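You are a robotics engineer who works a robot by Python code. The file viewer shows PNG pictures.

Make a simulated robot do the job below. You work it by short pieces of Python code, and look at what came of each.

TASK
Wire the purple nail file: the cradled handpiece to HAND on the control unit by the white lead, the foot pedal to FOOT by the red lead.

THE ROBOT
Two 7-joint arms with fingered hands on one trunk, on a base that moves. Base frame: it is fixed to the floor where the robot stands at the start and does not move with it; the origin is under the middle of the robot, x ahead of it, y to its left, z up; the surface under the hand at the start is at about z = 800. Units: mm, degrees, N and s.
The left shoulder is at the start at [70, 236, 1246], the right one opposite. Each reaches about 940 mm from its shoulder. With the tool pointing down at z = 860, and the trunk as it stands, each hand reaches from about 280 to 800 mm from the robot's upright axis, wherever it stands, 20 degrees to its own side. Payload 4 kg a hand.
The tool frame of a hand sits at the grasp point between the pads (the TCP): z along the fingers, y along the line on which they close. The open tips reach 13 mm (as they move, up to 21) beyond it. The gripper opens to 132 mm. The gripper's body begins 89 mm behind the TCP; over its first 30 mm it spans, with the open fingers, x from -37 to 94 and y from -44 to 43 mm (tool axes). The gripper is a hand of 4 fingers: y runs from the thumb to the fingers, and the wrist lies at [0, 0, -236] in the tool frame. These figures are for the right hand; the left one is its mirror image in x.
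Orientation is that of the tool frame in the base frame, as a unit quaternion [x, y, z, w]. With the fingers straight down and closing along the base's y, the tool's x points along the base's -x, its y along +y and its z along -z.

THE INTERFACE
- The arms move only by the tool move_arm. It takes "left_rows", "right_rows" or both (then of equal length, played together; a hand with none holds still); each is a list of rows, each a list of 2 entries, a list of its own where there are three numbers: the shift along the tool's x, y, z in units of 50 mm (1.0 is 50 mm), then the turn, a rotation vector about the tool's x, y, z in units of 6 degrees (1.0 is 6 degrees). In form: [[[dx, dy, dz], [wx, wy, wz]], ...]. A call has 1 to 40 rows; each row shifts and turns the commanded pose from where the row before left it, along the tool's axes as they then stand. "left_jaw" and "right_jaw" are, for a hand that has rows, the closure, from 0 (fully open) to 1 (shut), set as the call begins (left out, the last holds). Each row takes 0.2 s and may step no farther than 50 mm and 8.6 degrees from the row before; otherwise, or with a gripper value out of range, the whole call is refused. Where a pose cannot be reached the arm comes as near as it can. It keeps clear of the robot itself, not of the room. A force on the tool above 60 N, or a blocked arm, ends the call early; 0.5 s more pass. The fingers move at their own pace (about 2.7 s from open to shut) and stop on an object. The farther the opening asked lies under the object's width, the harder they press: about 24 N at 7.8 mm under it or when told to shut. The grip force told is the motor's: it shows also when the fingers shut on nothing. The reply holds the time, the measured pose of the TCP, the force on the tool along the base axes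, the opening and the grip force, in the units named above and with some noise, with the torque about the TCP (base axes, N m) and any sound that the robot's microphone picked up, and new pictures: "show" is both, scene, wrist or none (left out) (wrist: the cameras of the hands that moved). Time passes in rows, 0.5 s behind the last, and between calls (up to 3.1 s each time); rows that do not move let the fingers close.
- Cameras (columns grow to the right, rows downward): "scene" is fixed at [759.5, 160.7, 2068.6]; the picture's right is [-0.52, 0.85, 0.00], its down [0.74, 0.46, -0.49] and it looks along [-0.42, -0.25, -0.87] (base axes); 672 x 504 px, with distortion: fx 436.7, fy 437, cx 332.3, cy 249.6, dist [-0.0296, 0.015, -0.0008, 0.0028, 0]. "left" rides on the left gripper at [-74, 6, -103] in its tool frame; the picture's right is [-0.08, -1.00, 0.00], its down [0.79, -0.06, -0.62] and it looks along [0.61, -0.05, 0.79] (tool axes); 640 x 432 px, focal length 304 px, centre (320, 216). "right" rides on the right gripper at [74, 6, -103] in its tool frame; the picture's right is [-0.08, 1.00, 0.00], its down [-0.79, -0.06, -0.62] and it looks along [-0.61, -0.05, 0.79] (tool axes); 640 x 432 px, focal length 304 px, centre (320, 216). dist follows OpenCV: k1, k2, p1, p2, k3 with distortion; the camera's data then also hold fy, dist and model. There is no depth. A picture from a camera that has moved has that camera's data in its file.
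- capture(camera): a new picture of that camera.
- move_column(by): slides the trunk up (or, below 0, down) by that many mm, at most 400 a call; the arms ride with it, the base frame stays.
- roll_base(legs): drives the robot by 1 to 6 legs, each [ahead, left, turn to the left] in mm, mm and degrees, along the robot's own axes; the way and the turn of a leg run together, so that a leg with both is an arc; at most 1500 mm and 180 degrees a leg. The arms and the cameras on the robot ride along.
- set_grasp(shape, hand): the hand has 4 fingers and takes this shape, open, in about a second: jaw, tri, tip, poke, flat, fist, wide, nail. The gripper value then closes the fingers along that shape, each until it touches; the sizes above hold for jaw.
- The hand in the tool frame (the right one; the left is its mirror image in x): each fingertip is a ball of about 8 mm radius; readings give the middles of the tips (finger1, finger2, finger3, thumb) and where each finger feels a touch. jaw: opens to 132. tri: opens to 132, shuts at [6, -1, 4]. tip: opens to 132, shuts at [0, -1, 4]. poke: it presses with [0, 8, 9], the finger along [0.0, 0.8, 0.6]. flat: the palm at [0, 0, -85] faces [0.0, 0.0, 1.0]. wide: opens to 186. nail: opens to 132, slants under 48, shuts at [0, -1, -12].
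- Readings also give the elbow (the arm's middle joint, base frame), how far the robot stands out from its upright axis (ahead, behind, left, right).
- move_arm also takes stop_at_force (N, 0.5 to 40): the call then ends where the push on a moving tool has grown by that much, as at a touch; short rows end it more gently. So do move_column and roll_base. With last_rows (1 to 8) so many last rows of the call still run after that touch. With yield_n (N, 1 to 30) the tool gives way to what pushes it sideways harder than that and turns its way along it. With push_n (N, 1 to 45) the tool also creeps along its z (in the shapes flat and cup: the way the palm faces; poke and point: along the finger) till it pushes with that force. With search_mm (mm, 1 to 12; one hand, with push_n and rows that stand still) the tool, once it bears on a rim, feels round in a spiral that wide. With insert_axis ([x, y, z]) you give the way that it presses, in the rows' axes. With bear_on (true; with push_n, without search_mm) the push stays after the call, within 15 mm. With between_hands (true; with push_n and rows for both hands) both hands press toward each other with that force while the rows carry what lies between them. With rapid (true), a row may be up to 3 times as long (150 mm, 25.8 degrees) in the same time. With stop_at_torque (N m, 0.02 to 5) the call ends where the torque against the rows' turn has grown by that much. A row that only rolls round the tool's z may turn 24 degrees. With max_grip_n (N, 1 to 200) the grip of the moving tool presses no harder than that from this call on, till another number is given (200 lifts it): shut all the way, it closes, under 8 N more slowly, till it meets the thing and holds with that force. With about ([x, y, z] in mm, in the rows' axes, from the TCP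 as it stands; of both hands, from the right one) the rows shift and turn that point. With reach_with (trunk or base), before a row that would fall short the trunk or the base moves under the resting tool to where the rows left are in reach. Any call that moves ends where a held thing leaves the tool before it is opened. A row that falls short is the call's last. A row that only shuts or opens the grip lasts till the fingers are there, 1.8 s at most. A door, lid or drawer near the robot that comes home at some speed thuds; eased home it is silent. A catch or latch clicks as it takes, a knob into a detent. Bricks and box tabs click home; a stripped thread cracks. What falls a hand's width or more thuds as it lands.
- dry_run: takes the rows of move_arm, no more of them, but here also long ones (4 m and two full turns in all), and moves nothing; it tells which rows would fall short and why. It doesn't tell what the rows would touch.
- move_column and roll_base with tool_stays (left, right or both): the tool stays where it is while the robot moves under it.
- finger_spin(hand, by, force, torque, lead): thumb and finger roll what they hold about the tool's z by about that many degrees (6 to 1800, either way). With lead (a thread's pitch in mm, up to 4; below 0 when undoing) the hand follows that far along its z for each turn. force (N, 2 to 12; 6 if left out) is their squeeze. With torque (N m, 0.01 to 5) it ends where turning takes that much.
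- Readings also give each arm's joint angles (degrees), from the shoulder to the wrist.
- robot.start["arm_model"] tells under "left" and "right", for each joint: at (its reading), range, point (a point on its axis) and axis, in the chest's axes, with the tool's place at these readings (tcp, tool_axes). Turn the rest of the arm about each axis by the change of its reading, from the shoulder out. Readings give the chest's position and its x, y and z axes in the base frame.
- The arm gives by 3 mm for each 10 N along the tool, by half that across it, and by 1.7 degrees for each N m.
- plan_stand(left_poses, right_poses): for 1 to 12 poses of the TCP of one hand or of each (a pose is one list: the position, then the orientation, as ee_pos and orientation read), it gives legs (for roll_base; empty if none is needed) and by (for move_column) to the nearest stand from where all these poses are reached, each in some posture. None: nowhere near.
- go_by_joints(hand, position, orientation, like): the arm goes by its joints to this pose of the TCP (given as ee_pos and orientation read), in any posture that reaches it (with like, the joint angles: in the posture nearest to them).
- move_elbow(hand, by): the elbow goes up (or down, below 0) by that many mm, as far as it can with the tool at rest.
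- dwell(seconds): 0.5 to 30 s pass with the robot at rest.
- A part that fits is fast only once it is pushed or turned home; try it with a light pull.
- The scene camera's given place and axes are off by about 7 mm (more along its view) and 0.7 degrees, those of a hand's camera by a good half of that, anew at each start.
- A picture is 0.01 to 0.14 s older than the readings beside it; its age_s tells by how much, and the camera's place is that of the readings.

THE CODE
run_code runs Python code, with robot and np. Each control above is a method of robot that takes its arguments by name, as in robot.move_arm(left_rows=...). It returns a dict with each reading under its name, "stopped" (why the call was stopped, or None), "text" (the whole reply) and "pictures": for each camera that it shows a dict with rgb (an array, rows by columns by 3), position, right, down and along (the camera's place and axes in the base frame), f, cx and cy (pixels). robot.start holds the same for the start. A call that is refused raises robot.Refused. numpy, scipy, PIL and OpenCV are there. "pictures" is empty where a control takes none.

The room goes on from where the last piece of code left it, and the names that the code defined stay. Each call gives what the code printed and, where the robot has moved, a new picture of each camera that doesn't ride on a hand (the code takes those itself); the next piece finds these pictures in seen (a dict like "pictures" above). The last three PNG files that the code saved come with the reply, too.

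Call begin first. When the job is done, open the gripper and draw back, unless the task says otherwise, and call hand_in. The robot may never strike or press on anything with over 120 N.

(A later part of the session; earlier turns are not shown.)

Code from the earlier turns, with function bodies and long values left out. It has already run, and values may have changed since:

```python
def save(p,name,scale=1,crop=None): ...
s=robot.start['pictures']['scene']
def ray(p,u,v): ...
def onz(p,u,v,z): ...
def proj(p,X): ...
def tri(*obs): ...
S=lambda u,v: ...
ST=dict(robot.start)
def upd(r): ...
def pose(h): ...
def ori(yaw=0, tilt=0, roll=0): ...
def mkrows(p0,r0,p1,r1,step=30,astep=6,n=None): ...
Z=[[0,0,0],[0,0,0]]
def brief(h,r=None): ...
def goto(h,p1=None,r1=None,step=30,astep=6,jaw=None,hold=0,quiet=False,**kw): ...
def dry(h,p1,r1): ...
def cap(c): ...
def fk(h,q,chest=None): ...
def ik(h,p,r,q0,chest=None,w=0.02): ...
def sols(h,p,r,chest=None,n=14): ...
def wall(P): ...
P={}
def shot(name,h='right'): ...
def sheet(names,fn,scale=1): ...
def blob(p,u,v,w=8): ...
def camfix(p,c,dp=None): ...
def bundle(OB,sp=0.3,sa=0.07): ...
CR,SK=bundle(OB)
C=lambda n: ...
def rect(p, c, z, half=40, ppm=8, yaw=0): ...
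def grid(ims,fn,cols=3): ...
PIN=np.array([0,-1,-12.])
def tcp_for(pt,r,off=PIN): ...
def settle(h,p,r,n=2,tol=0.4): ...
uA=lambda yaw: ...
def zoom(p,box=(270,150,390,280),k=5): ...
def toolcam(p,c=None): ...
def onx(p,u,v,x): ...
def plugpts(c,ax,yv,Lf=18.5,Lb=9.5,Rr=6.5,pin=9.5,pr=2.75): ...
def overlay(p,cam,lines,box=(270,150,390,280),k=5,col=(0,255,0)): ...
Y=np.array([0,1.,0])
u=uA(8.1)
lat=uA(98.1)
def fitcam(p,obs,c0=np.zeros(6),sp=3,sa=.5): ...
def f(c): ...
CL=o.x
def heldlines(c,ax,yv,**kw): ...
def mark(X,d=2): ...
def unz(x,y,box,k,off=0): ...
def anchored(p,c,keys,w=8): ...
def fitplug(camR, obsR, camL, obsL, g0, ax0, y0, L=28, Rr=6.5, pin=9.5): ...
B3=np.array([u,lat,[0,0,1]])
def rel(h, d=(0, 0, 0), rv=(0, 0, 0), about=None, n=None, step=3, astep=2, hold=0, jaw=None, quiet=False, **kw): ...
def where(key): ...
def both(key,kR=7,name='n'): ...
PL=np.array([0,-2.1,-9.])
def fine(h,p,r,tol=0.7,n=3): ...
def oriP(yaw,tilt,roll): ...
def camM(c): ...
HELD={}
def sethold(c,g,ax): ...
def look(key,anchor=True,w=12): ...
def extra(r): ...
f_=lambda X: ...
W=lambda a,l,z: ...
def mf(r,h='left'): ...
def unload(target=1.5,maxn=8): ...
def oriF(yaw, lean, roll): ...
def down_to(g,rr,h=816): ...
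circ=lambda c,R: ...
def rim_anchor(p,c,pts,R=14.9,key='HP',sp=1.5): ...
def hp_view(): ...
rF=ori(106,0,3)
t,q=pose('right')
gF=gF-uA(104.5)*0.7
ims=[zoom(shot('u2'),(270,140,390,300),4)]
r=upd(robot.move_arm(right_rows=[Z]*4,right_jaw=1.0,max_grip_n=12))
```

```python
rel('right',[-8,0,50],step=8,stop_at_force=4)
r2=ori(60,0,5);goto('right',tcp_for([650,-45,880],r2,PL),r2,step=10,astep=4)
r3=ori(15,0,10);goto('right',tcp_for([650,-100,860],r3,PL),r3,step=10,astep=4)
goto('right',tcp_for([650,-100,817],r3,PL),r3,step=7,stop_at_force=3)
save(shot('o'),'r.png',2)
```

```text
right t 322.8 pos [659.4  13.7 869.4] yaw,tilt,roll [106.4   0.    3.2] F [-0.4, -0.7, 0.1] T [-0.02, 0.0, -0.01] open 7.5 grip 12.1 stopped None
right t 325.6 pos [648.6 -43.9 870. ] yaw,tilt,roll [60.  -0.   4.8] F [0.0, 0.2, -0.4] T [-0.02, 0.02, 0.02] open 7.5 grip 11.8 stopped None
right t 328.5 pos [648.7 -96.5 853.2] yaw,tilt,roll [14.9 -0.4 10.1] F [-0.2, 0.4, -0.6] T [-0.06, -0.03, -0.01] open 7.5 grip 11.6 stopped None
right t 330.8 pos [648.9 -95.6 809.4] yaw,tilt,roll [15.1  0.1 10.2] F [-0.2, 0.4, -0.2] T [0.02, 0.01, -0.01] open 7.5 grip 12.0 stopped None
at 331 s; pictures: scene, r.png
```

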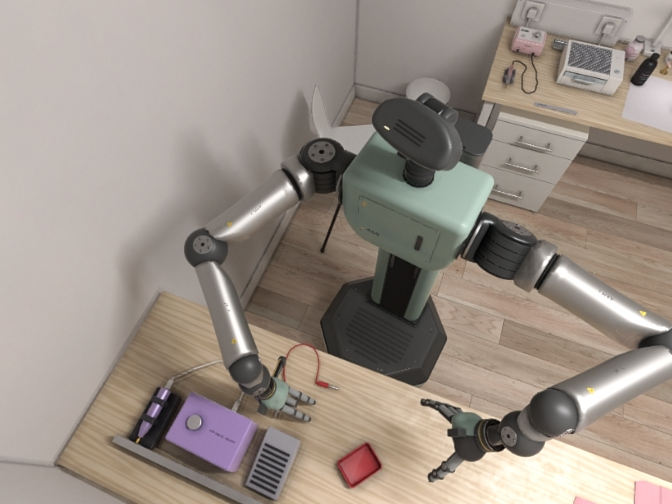

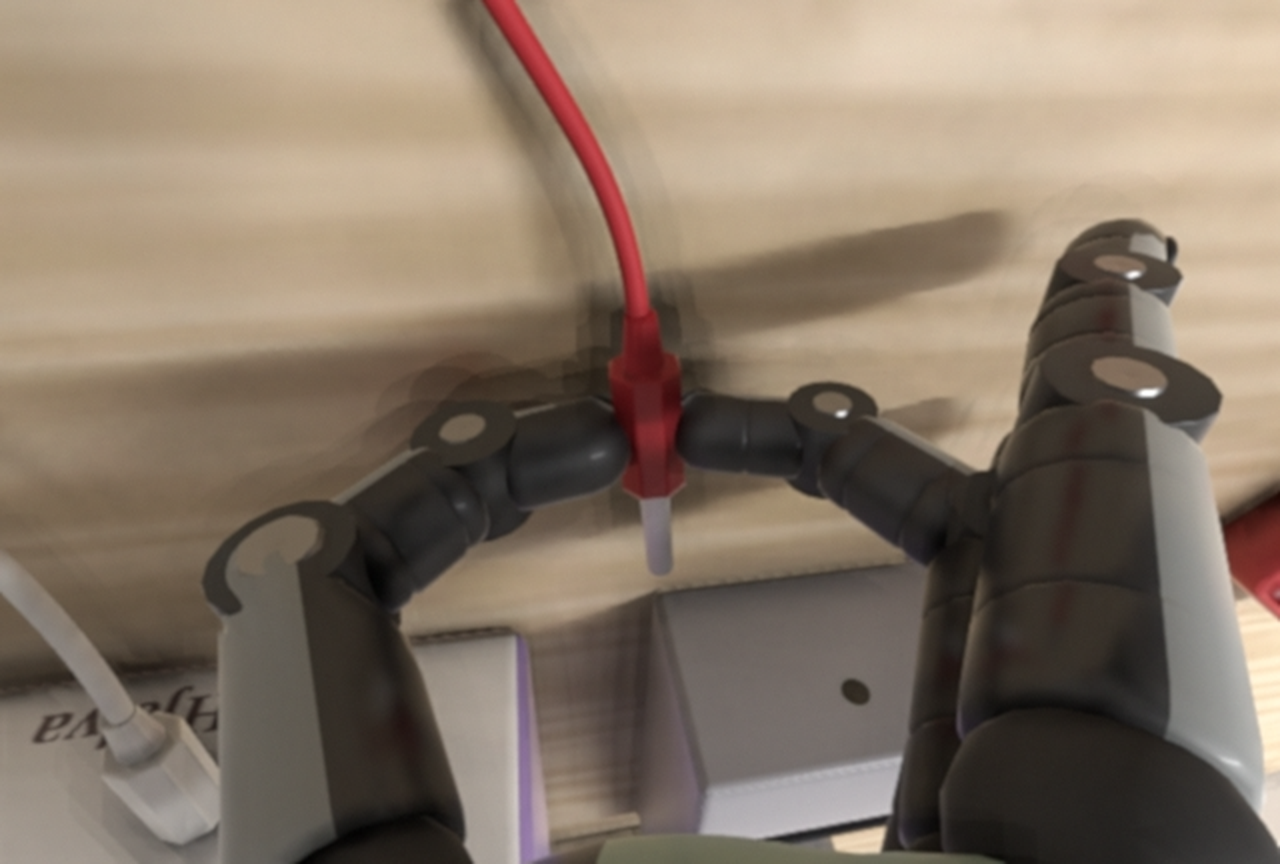

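```python
r=rel('right',[0,0,-13],step=1.2,stop_at_force=1.5);t,q=pose('right');g0=t+q.apply(PL);print(g0)
rel('right',[0,0,1.0],n=4,jaw=0.85)
rel('right',[0,0,25],step=5,jaw=0.8)
rT=oriP(15,15,3.5)
gR=g0-uA(15)*9
goto('right',tcp_for([gR[0],gR[1],840],rT),rT,step=8,astep=4,hold=2)
shot('p');save(P['p'],'r.png',2);grid([rect(C('p'),gR,807.3,55,6,15)],'A.png',1)
```

```text
right t 333.5 pos [649.9 -95.5 799.8] yaw,tilt,roll [15.1  0.1 10.2] F [0.2, -0.2, 1.3] T [0.03, 0.01, 0.03] open 7.5 grip 12.3 stopped stopped in row 11 (right hand): the force on the tool changed by as much as was asked; the commanded pose now lies on the row's line, as far along as the tool got
[650.8 -99.  808.3]
right t 335.6 pos [647.9 -96.3 800.5] yaw,tilt,roll [15.   0.2 10. ] F [1.5, -0.3, 3.8] T [-0.1, -0.03, 0.02] open 23.3 grip 0.1 stopped None
right t 336.9 pos [648.3 -96.9 822.9] yaw,tilt,roll [15.1  0.2 10.2] F [0.1, -0.4, 0.4] T [-0.04, 0.02, 0.01] open 27.8 grip 0.1 stopped None
right t 338.4 pos [644.7 -97.  828.3] yaw,tilt,roll [13.8 14.9  3.7] F [-0.1, 0.0, -0.2] T [0.0, -0.03, -0.03] open 27.8 grip 0.1 stopped None
at 338 s; pictures: scene, r.png, A.png
```

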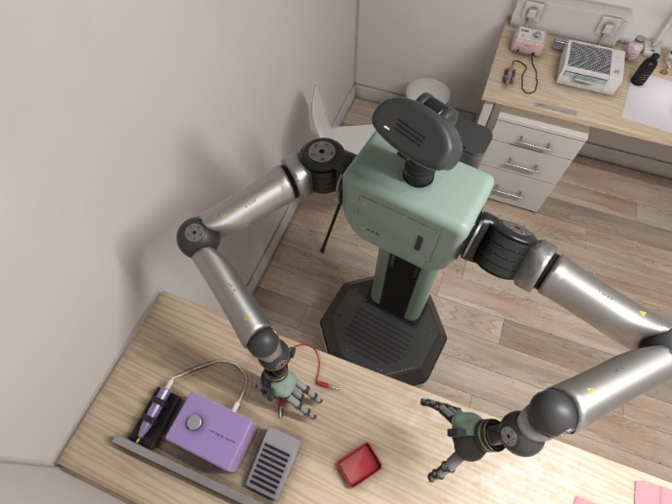

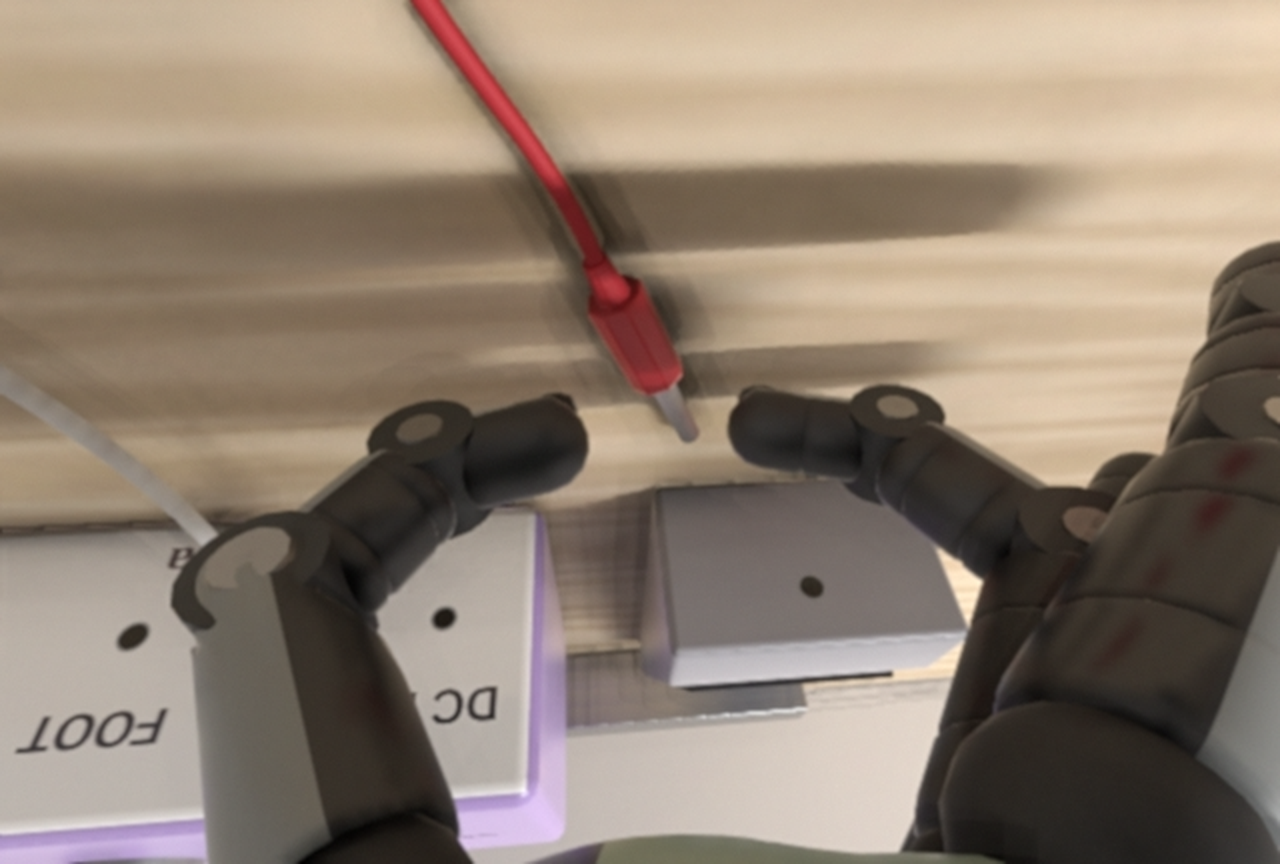

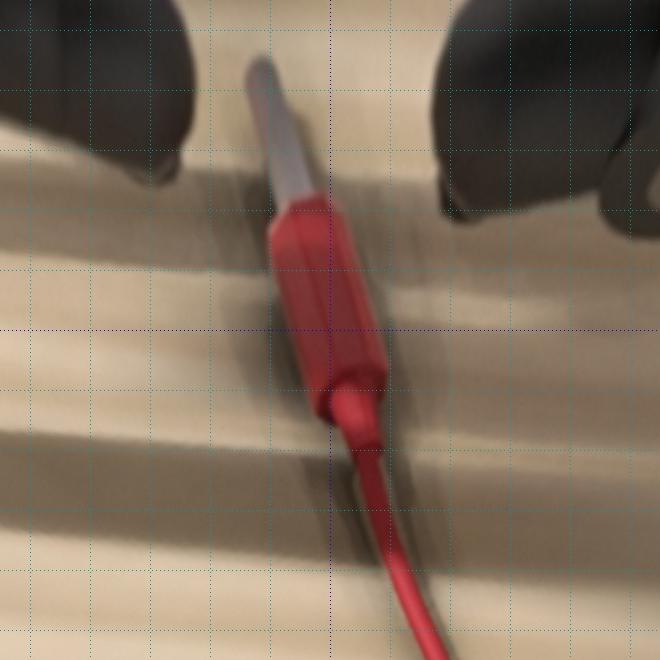

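```python
gR2=gR-uA(15)*4.1-uA(105)*1.7;gR2[2]=807.3
rT=oriP(29,15,3.5)
goto('right',tcp_for([gR2[0],gR2[1],835],rT),rT,step=8,astep=4,hold=2)
shot('p');grid([rect(C('p'),gR2,807.3,55,6,30)],'A.png',1)
t,q=pose('right');print([t+q.apply(f) for f in ST['right_fingertips']],gR2)
sc=cap('scene');save(sc,'s.png',6,(230,330,360,440))
print(onz(s,323,385,807),onz(sc,323,385,807))
```

```text
right t 339.7 pos [ 641.8 -102.5  825. ] yaw,tilt,roll [28.3 15.1  3.6] F [-0.2, 0.0, 0.3] T [0.01, 0.0, -0.02] open 27.8 grip 0.1 stopped None
[array([570. , -26.4, 836.6]), array([629.2, -86.1, 837. ]), array([611.2,  -5.9, 846.6]), array([ 650.1, -124.1,  834.8])] [ 638.6 -104.1  807.3]
[545.9  -1.1 807. ] [545.9  -1.1 807. ]
at 340 s; pictures: scene, A.png, s.png
```

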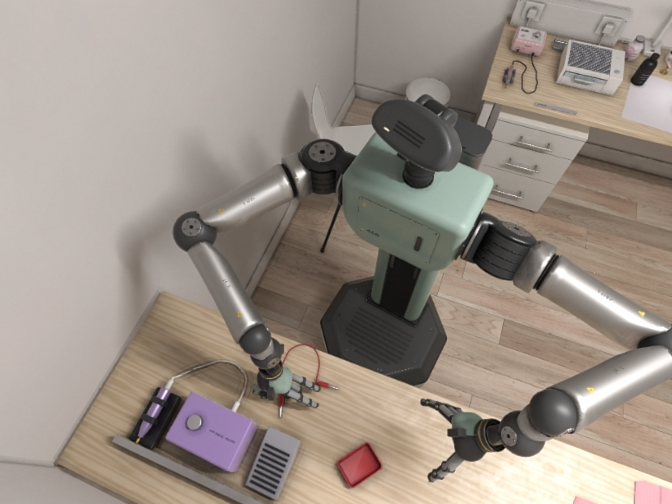

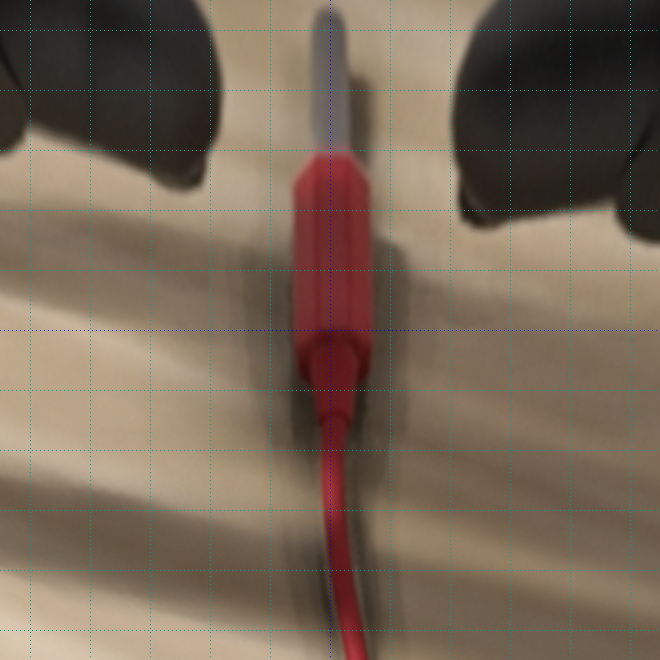

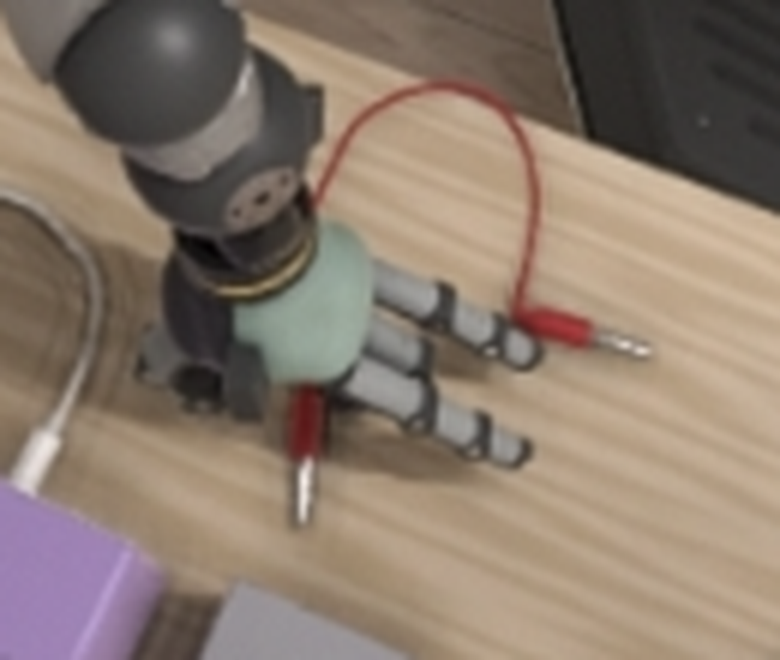

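```python
gR3=gR2+uA(30)*1.2-uA(120)*0.3
down_to(gR3,rT,817)
shot('q');grid([zoom(P['q'],(250,140,410,300),5),zoom(P['q2'],(250,140,410,300),5)],'A.png',2)
```

```text
right t 340.9 pos [ 639.2 -100.3  804.4] yaw,tilt,roll [27.8 15.   3.4] F [0.3, 0.5, 0.1] T [-0.02, -0.02, 0.0] open 27.8 grip 0.1 stopped None
right t 343.0 pos [640.4 -98.5 799.9] yaw,tilt,roll [27.8 15.   3.4] F [0.2, -0.7, -0.4] T [0.02, 0.01, 0.0] open 27.9 grip 0.1 stopped stopped in row 8 (right hand): the force on the tool changed by as much as was asked; the commanded pose now lies on the row's line, as far along as the tool got
None
right t 343.9 pos [ 640.6 -100.2  798.8] yaw,tilt,roll [27.7 15.   3.2] F [0.1, -0.7, 3.8] T [-0.08, -0.01, -0.01] open 28.0 grip 0.0 stopped None
[None, None, None, [5.8, -25.4, -3.5]]
pinch [ 638.6 -103.1  810.3] [ 639.8 -103.7  807.3]
at 344 s; pictures: scene, A.png
```

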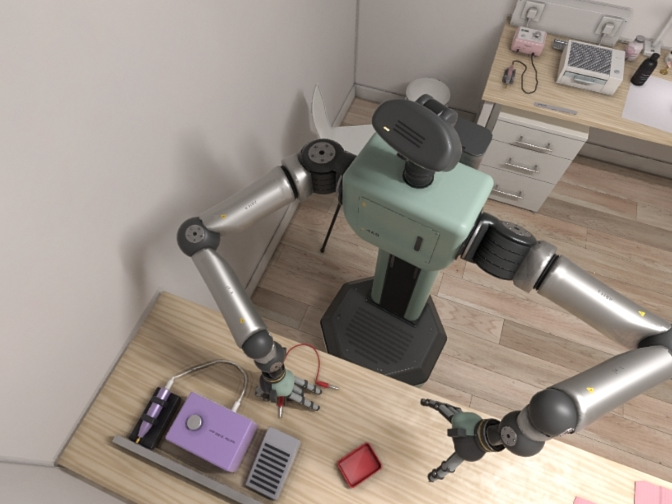

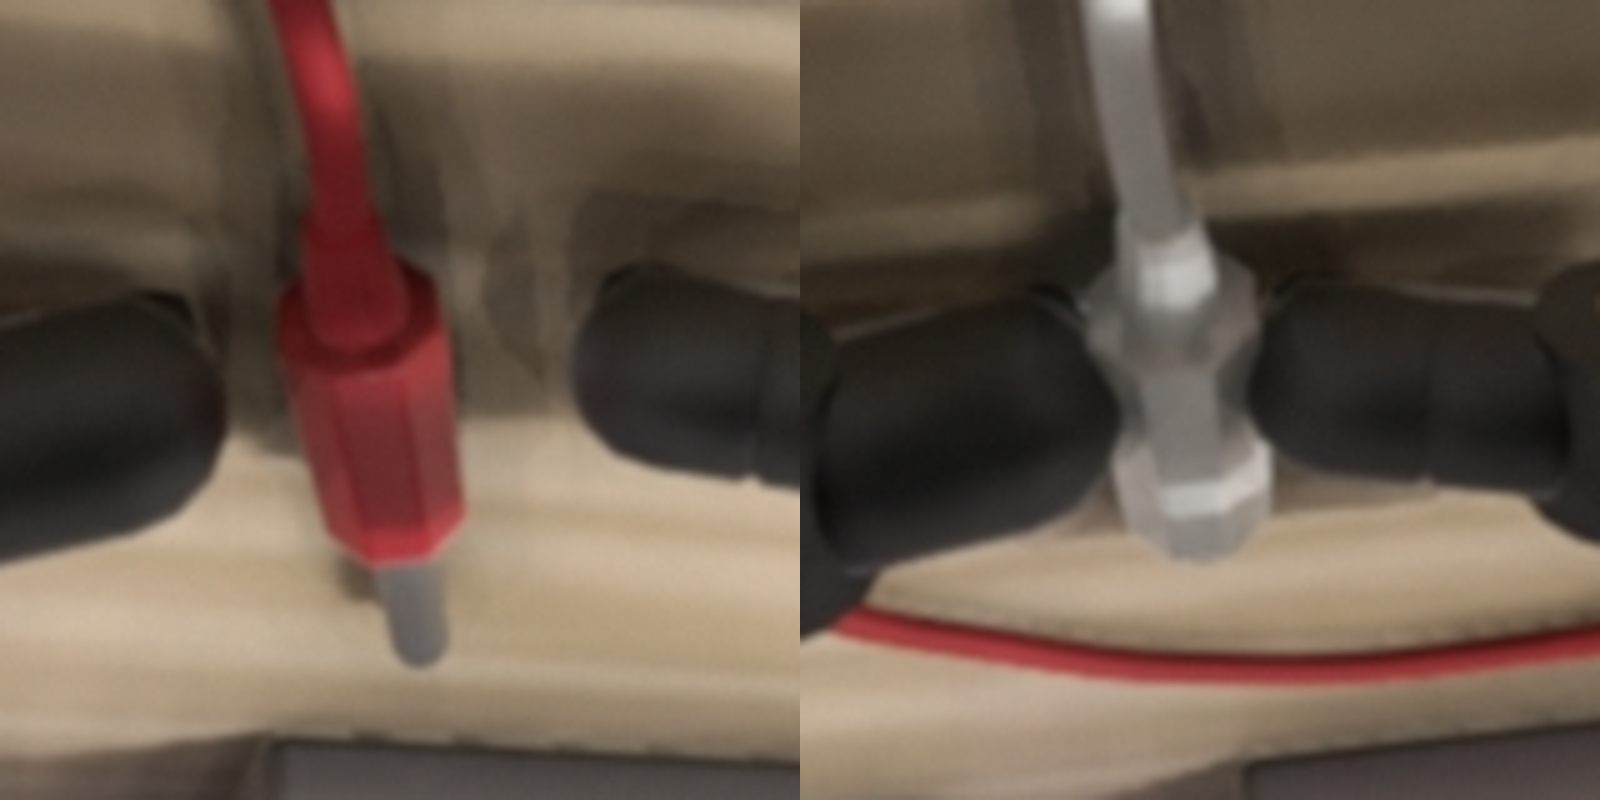

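```python
r=upd(robot.move_arm(right_rows=[Z]*6,right_jaw=1.0,push_n=3,max_grip_n=5));brief('right');print(ST['right_fingertips'],r.get('right_touch'))
ims=[zoom(shot('u2'),(270,140,390,300),4)]
rel('right',[0,0,28],step=6,hold=1);ims.append(zoom(shot('u3'),(270,140,390,300),4))
for g_ in (10,17):
    r=upd(robot.move_arm(right_rows=[Z]*4,right_jaw=1.0,max_grip_n=g_));brief('right');print(ST['right_fingertips'],r.get('right_touch'))
ims.append(zoom(shot('u4'),(270,140,390,300),4))
grid(ims,'A.png',3)
```

```text
right t 346.3 pos [639.2 -99.4 800.4] yaw,tilt,roll [27.7 14.9  4.1] F [-1.5, 0.6, 3.4] T [0.21, 0.22, 0.04] open 8.3 grip 5.1 stopped None
[[22.7, 96.6, -7.4], [0.4, 9.8, -11.0], [-22.8, 85.8, -0.1], [0.1, -17.3, -12.6]] [[25.2, 95.8, -0.7], [0.6, 3.3, -10.0], None, [1.0, -9.4, -9.6]]
right t 347.7 pos [ 638.4 -100.9  825.7] yaw,tilt,roll [27.8 14.9  3.3] F [-0.7, -0.8, -1.3] T [-0.01, -0.01, 0.0] open 8.2 grip 3.1 stopped None
right t 348.8 pos [ 638.5 -100.8  825.6] yaw,tilt,roll [27.8 14.8  3.3] F [-0.6, -0.1, -0.3] T [0.0, 0.01, -0.05] open 7.3 grip 4.5 stopped None
[[23.3, 89.2, -1.2], [-0.3, 9.8, -11.4], [-22.4, 84.6, -0.5], [-0.1, -16.1, -12.1]] [None, [-0.2, 3.8, -10.3], None, [1.1, -8.8, -11.0]]
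right t 349.7 pos [ 638.5 -100.8  825.6] yaw,tilt,roll [27.8 14.8  3.3] F [0.1, 0.7, -0.8] T [0.0, 0.03, 0.0] open 6.3 grip 7.4 stopped None
[[22.9, 79.6, 3.3], [-0.2, 10.4, -10.1], [-22.9, 77.8, 3.8], [-0.1, -16.7, -12.6]] [None, [0.3, 3.7, -9.6], None, [1.1, -8.7, -10.1]]
at 350 s; pictures: scene, A.png
```

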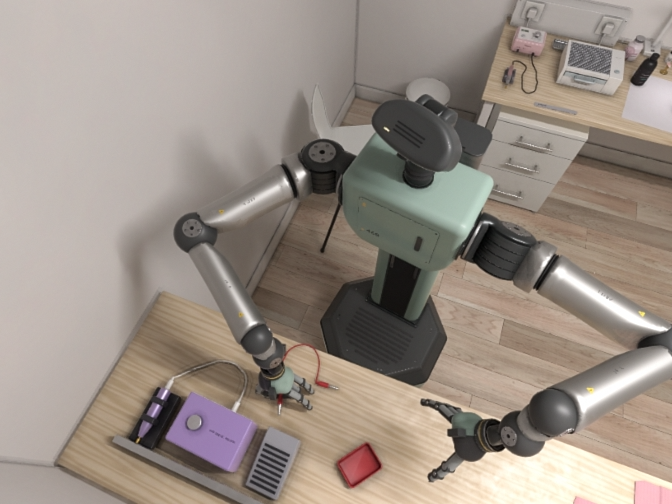

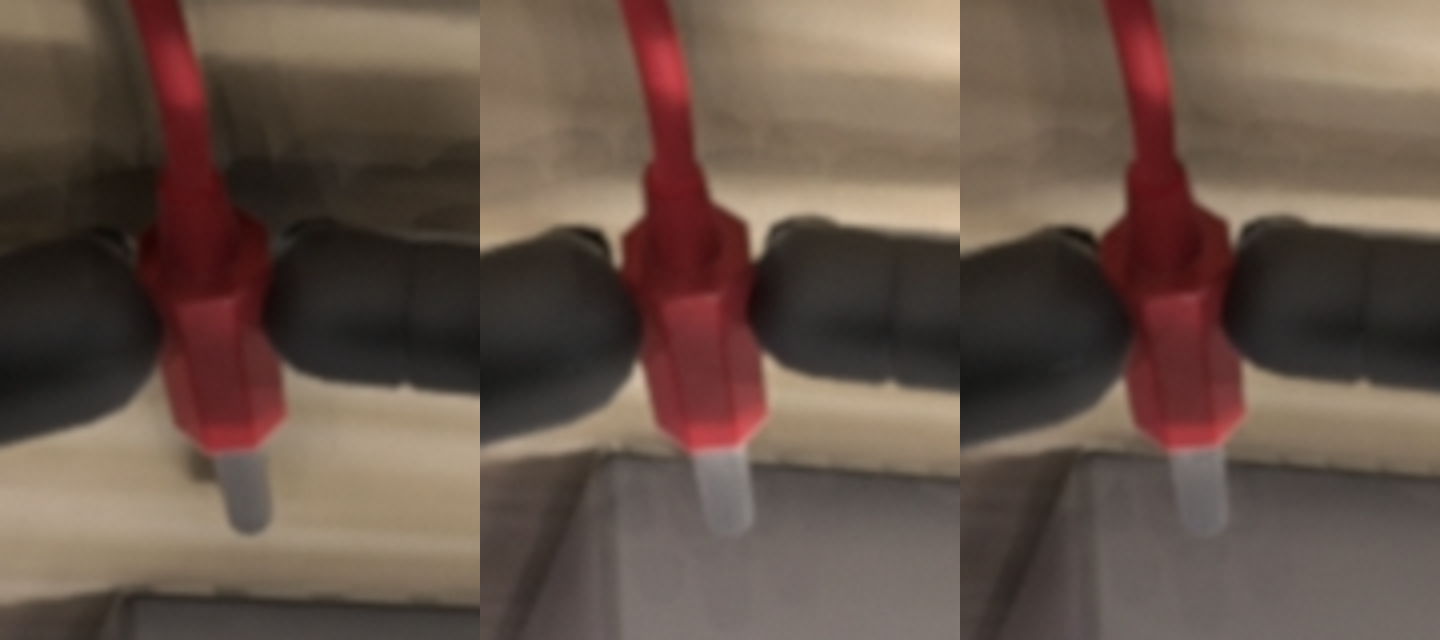

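```python
SK0=dict(SK)
for k in ('DC','HAND','FOOT','LAMP'): SK[k]=SK0[k]+u*2.6
r=upd(robot.move_arm(right_rows=[Z]*4,right_jaw=1.0,max_grip_n=30));brief('right')
AX=np.array([-0.969,0.02,0.245]);AX/=np.linalg.norm(AX);GS=np.array([-20.3,-2.2,-2.6])
def el(): print('elbow',ST['right_elbow'],'wall',round(wall(ST['right_elbow'])),ST['right_joint angles'])
rel('right',[0,0,55],step=10)
rI=oriP(8.1,15,54)
rm=oriP(12,15,28)
goto('right',tcp_for(SK['FOOT']-u*70+lat*70+[0,0,55],rm,GS),rm,step=10,astep=4);el()
goto('right',tcp_for(SK['FOOT']-u*60+lat*30+[0,0,55],rI,GS),rI,step=10,astep=4);el()
```

```text
right t 350.6 pos [ 638.5 -100.8  825.6] yaw,tilt,roll [27.8 14.8  3.3] F [-0.2, 0.0, -0.1] T [-0.03, 0.01, -0.05] open 6.0 grip 10.7 stopped None
right t 352.2 pos [ 639.3 -100.7  881.2] yaw,tilt,roll [27.8 14.9  3.3] F [-0.1, 0.0, -0.5] T [0.01, -0.02, -0.01] open 6.0 grip 10.9 stopped None
right t 354.2 pos [ 649.4 -173.3  888. ] yaw,tilt,roll [ 5.3 13.2 28.8] F [0.5, -0.4, -0.6] T [-0.02, -0.01, 0.0] open 6.0 grip 11.0 stopped None
elbow [387.7, -511.7, 1217.2] wall 118 [84.9, 55.3, -98.2, 103.2, -49.7, 7.5, 39.8]
right t 356.5 pos [ 664.2 -204.7  890.7] yaw,tilt,roll [-4.4  8.9 55. ] F [-0.6, -1.5, 0.4] T [-0.03, -0.01, -0.01] open 6.0 grip 10.7 stopped None
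elbow [348.4, -533.9, 1188.5] wall 103 [74.8, 62.4, -96.5, 91.4, -31.1, 34.0, 38.3]
at 357 s; pictures: scene
```

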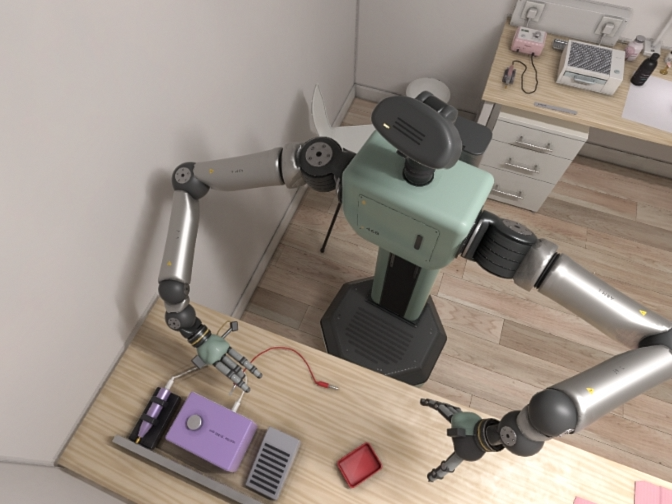

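```python
goto('right',tcp_for(SK['FOOT']-u*52+[0,0,45],rI,GS),rI,step=8,stop_at_force=4);el()
goto('right',tcp_for(SK['FOOT']-u*45+[0,0,1],rI,GS),rI,step=5,hold=1,stop_at_force=3);el();where('FOOT')
goto('left',[600,60,960],ori(115,-30),step=25)
goto('left',[620,-60,925],ori(115,-26),step=15,hold=2,stop_at_force=5)
both('FOOT');save(P['Ln'],'l.png',2);save(P['n'],'r.png',2)
```

```text
right t 358.3 pos [ 675.1 -236.3  881.2] yaw,tilt,roll [-4.5  8.8 55. ] F [0.0, 0.4, -0.7] T [0.03, 0.0, 0.0] open 5.9 grip 10.4 stopped None
elbow [347.0, -533.9, 1184.7] wall 103 [74.8, 61.9, -97.3, 85.3, -32.5, 38.9, 34.7]
right t 360.5 pos [ 683.9 -234.8  838.5] yaw,tilt,roll [-3.8  8.6 55. ] F [0.7, -0.9, 0.0] T [0.02, 0.03, 0.0] open 5.9 grip 10.5 stopped None
elbow [365.8, -520.4, 1163.5] wall 113 [70.8, 57.3, -98.1, 78.1, -30.0, 40.7, 31.8]
shoulder rel FOOT [-43.7   0.    1.3] axis [1.0, 0.005, 0.022]
left t 363.7 pos [601.6  58.3 961.5] yaw,tilt,roll [115.  -29.9   0.1] F [-0.9, -0.1, -0.3] T [-0.04, 0.01, 0.01] open 131.8 grip 0.0 stopped None
left t 369.9 pos [617.8 -59.2 923.3] yaw,tilt,roll [114.9 -26.   -0.3] F [-0.9, 0.3, 0.2] T [0.02, -0.02, 0.0] open 131.8 grip 0.1 stopped None
boxL (np.int64(276), np.int64(177), np.int64(396), np.int64(297))
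at 370 s; pictures: scene, B.png, l.png, r.png
```

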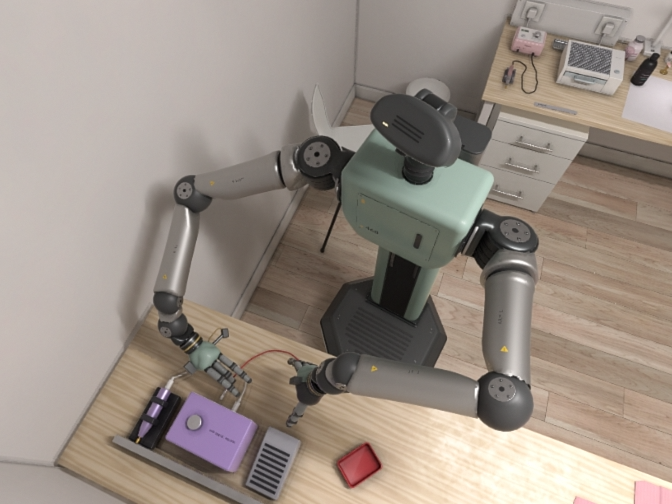

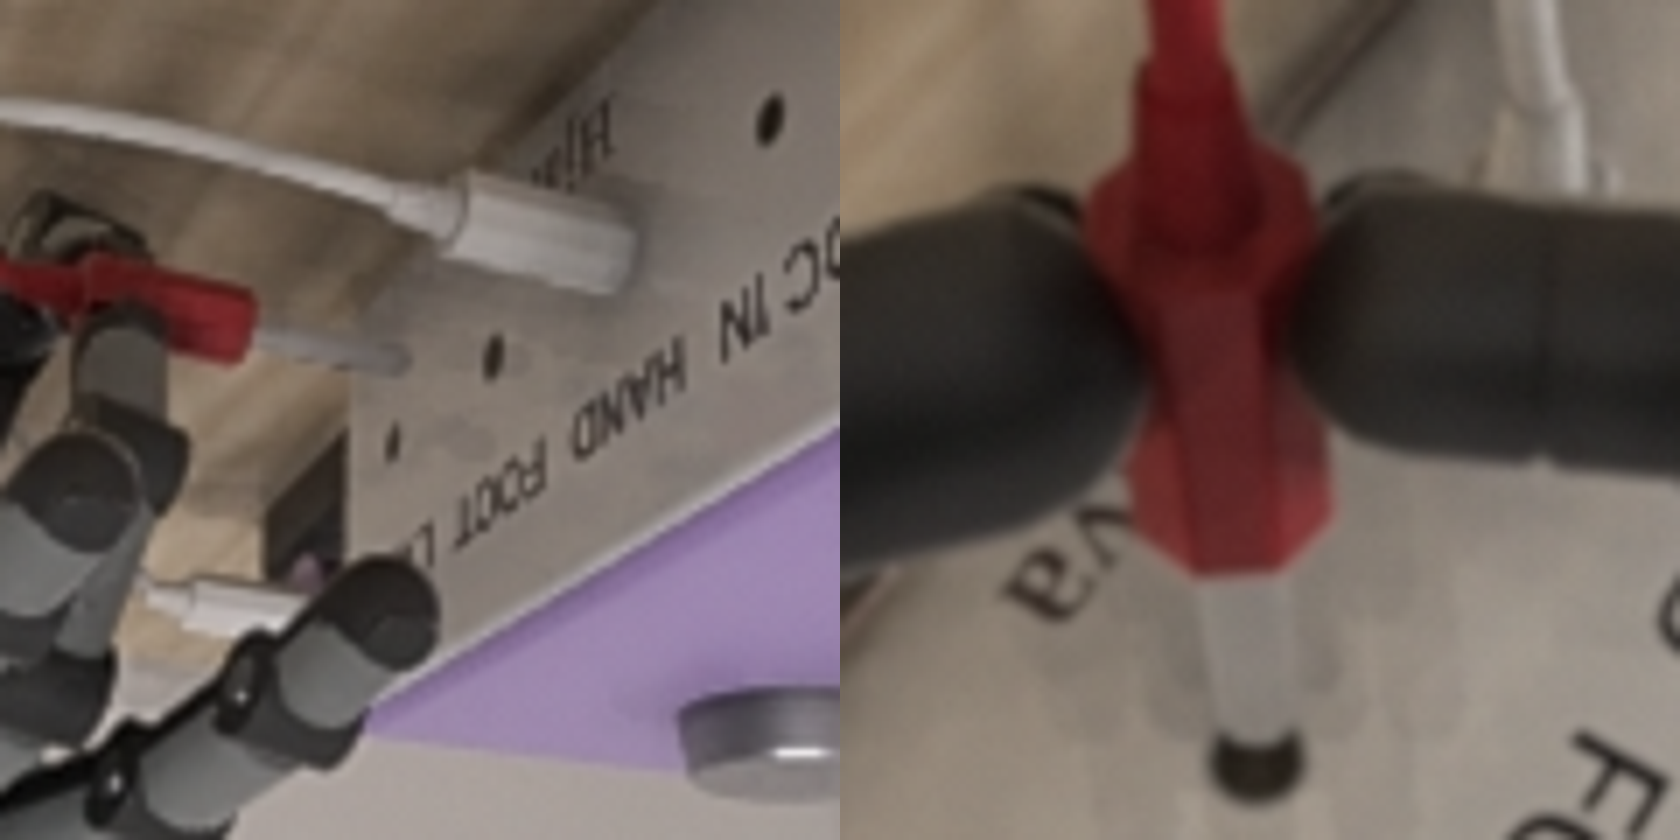

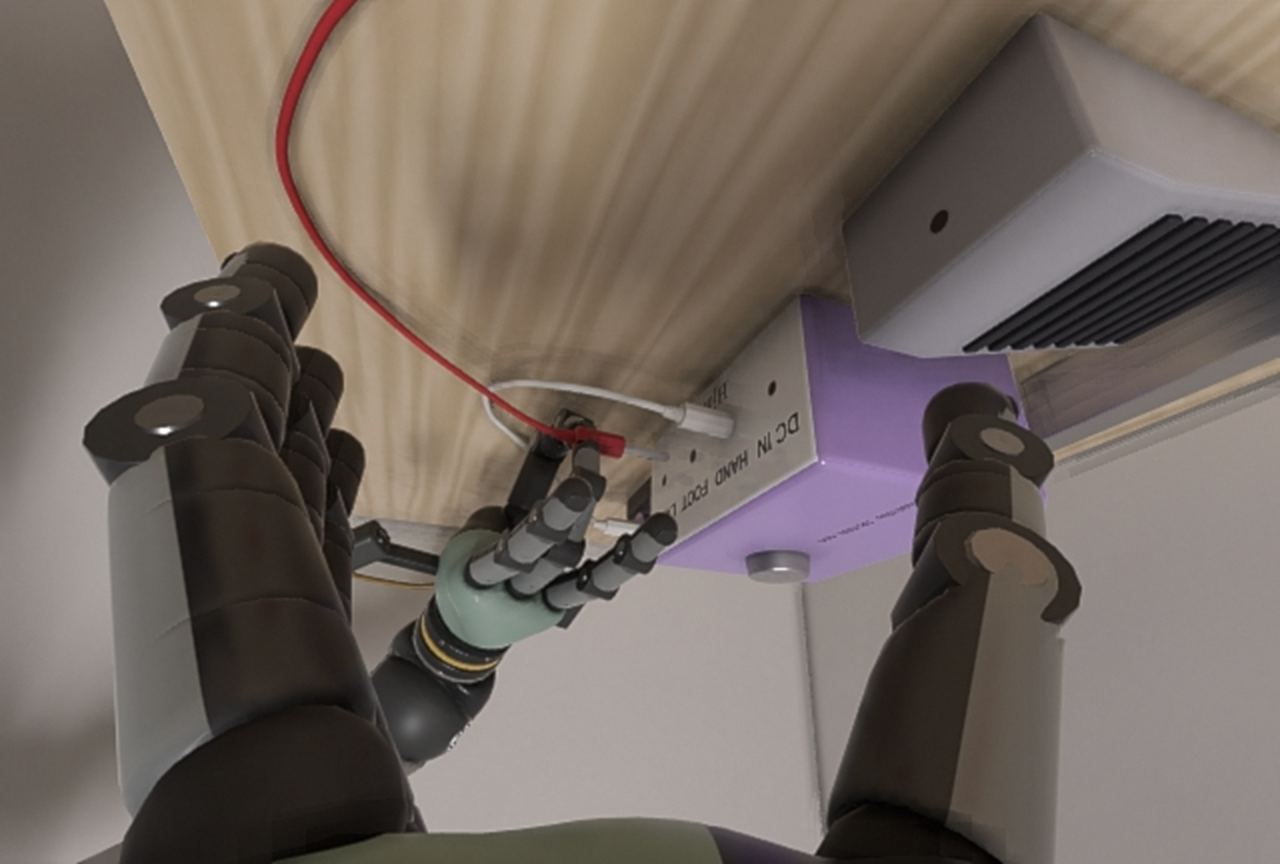

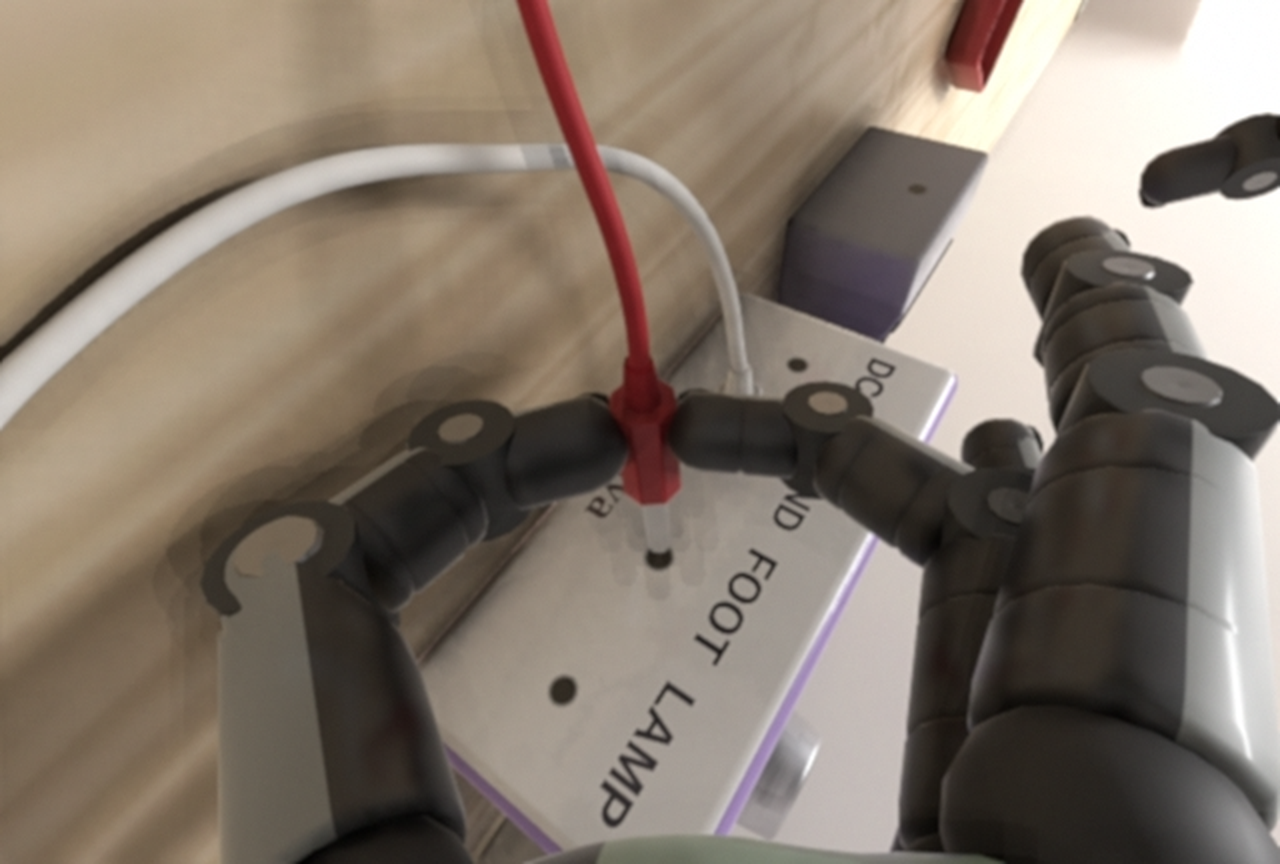

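```python
bR=(270,170);bL=(276,177)
oR={k:unz(*v,bR,7,840) for k,v in dict(b0=(1318,232),b1=(1258,290),b2=(1150,295),b3=(1088,240),b4=(1090,190),b7=(1308,172),f0=(1333,522),f1=(1280,572),f2=(1195,577),f3=(1130,525),t=(1257,708)).items()}
oL={k:unz(*v,bL,7) for k,v in dict(b=(88,292),f=(246,326),t=(395,358)).items()}
cR=anchored(P['n'],CR,['LAMP','DC'],11);cL=anchored(P['Ln'],CL,['LAMP','DC','FOOT'],5)
t,r=pose('right')
g,ax,y,z=fitplug(cR,oR,cL,oL,t+r.apply(GS),r.apply(AX),r.apply(Y),pin=26.9,Rr=6.2)
print('shoulder rel socket',B3@(g-SK['FOOT']),'tip',B3@(g+30*ax-SK['FOOT']),'axis',np.round(B3@ax,3).tolist(),'tool',r.inv().apply(g-t),np.round(r.inv().apply(ax),3).tolist(),GS)
Ls=plugpts(g,ax,y,Lf=0,Lb=28,Rr=6.2,pin=27,pr=3.15)+mark(SK['FOOT'])
grid([overlay(P['Ln'],cL,Ls,(276,177,396,297),7),overlay(P['n'],cR,Ls,(270,170,390,290),7)],'A.png',2)
```

```text
anchor res [0.12, 0.33, -0.17, -0.52] [-0.01, -0.42, -1.46, 0.11, -0.05, -0.21]
anchor res [0.49, -0.14, -0.53, 0.02, 0.12, 0.14] [-0.46, 0.15, 0.55, -0.02, 0.05, -0.06]
fit [0.03, -1.38, -0.6, -0.39, -0.46, -3.04, 26.99, 6.33] sd [0.24, 0.16, 0.13, 0.72, 0.3, 0.35, 0.29, 0.07] rms 0.99
shoulder rel socket [-44.3  -1.2   1.7] tip [-14.3  -2.7   2.7] axis [0.998, -0.052, 0.034] tool [-20.3  -3.5  -3.4] [-0.98, -0.005, 0.199] [-20.3  -2.2  -2.6]
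at 370 s; pictures: A.png
```

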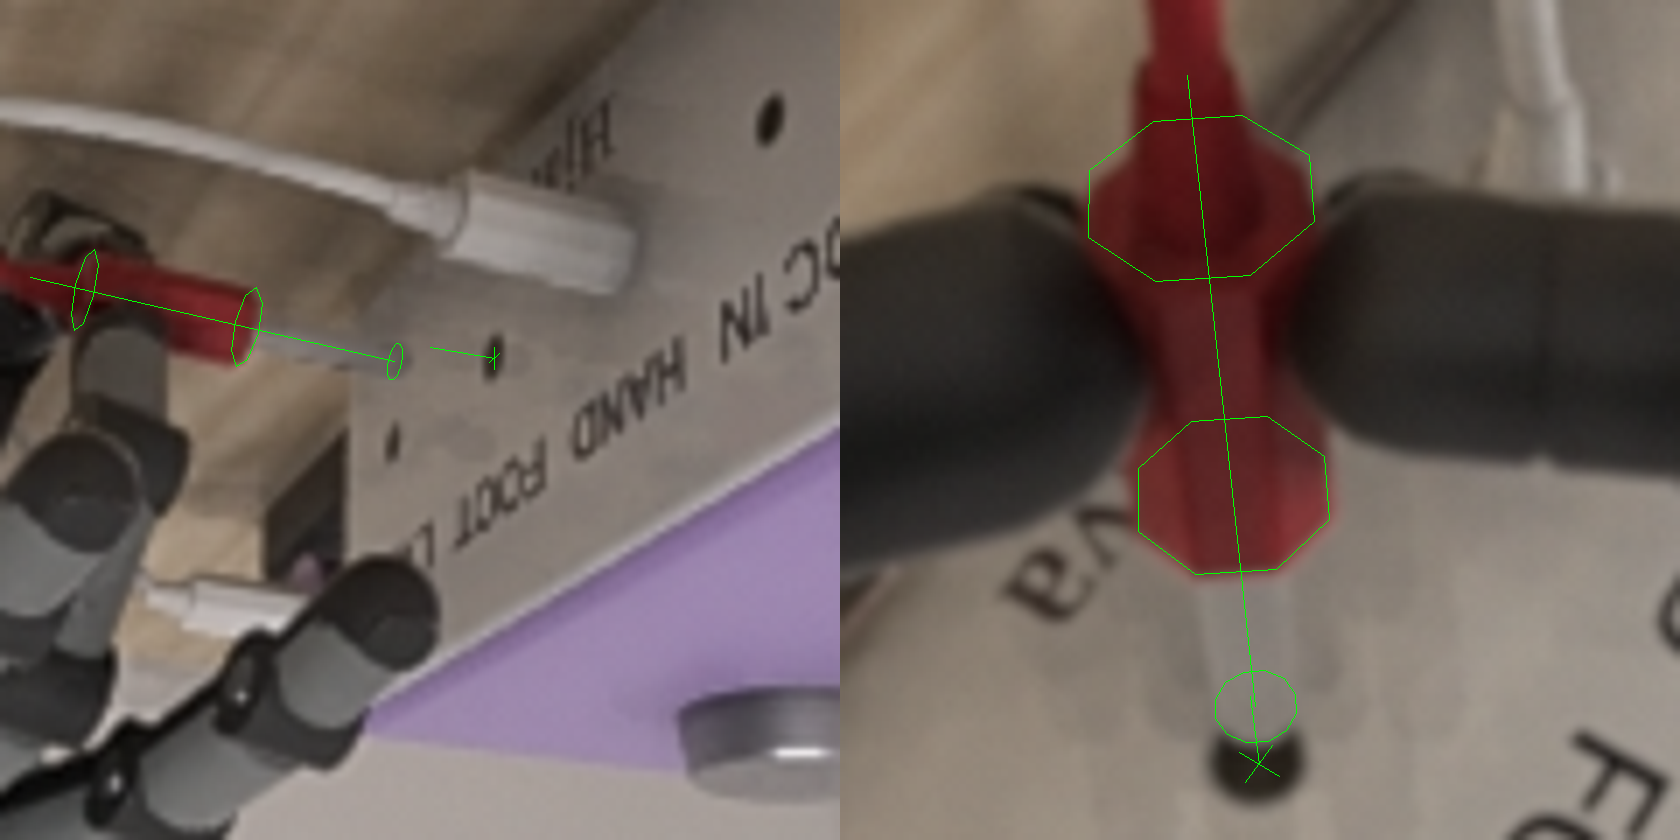

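```python
GS=r.inv().apply(g-t);AX=r.inv().apply(ax);TIP=GS+30*AX
sethold(cR,g,ax)
rel('right',u*5+lat*2.7+[0,0,-2.7],np.array([0,0,3.0])+lat*1.9,about=TIP,astep=1,hold=2,stop_at_force=3);where('FOOT')
def look2(key,keys,pin=30,w=11):
    p=shot('n');c=anchored(p,CR,keys,w)
    g=c['position']+camM(c).T@HELD['g'];ax=camM(c).T@HELD['ax']
    e=B3@(g+pin*ax-SK[key]);print('by camera: tip',e,'axis',np.round(B3@ax,3).tolist());return e,B3@ax
look2('FOOT',['LAMP','DC']);both('FOOT')
```

```text
right t 371.9 pos [ 687.5 -235.1  839.9] yaw,tilt,roll [-1.1  6.8 54.8] F [0.0, -0.2, -0.5] T [0.01, -0.02, -0.02] open 5.9 grip 10.9 stopped None
shoulder rel FOOT [-39.9  -1.2   1.5] axis [1.0, 0.0, -0.002]
anchor res [0.87, 1.53, -1.25, -2.34] [-0.0, -1.12, -4.89, 0.47, -0.42, -1.1]
by camera: tip [-15.8  -0.5   2. ] axis [1.0, 0.007, 0.002]
boxL (np.int64(275), np.int64(177), np.int64(395), np.int64(297))
at 372 s; pictures: scene, B.png
```

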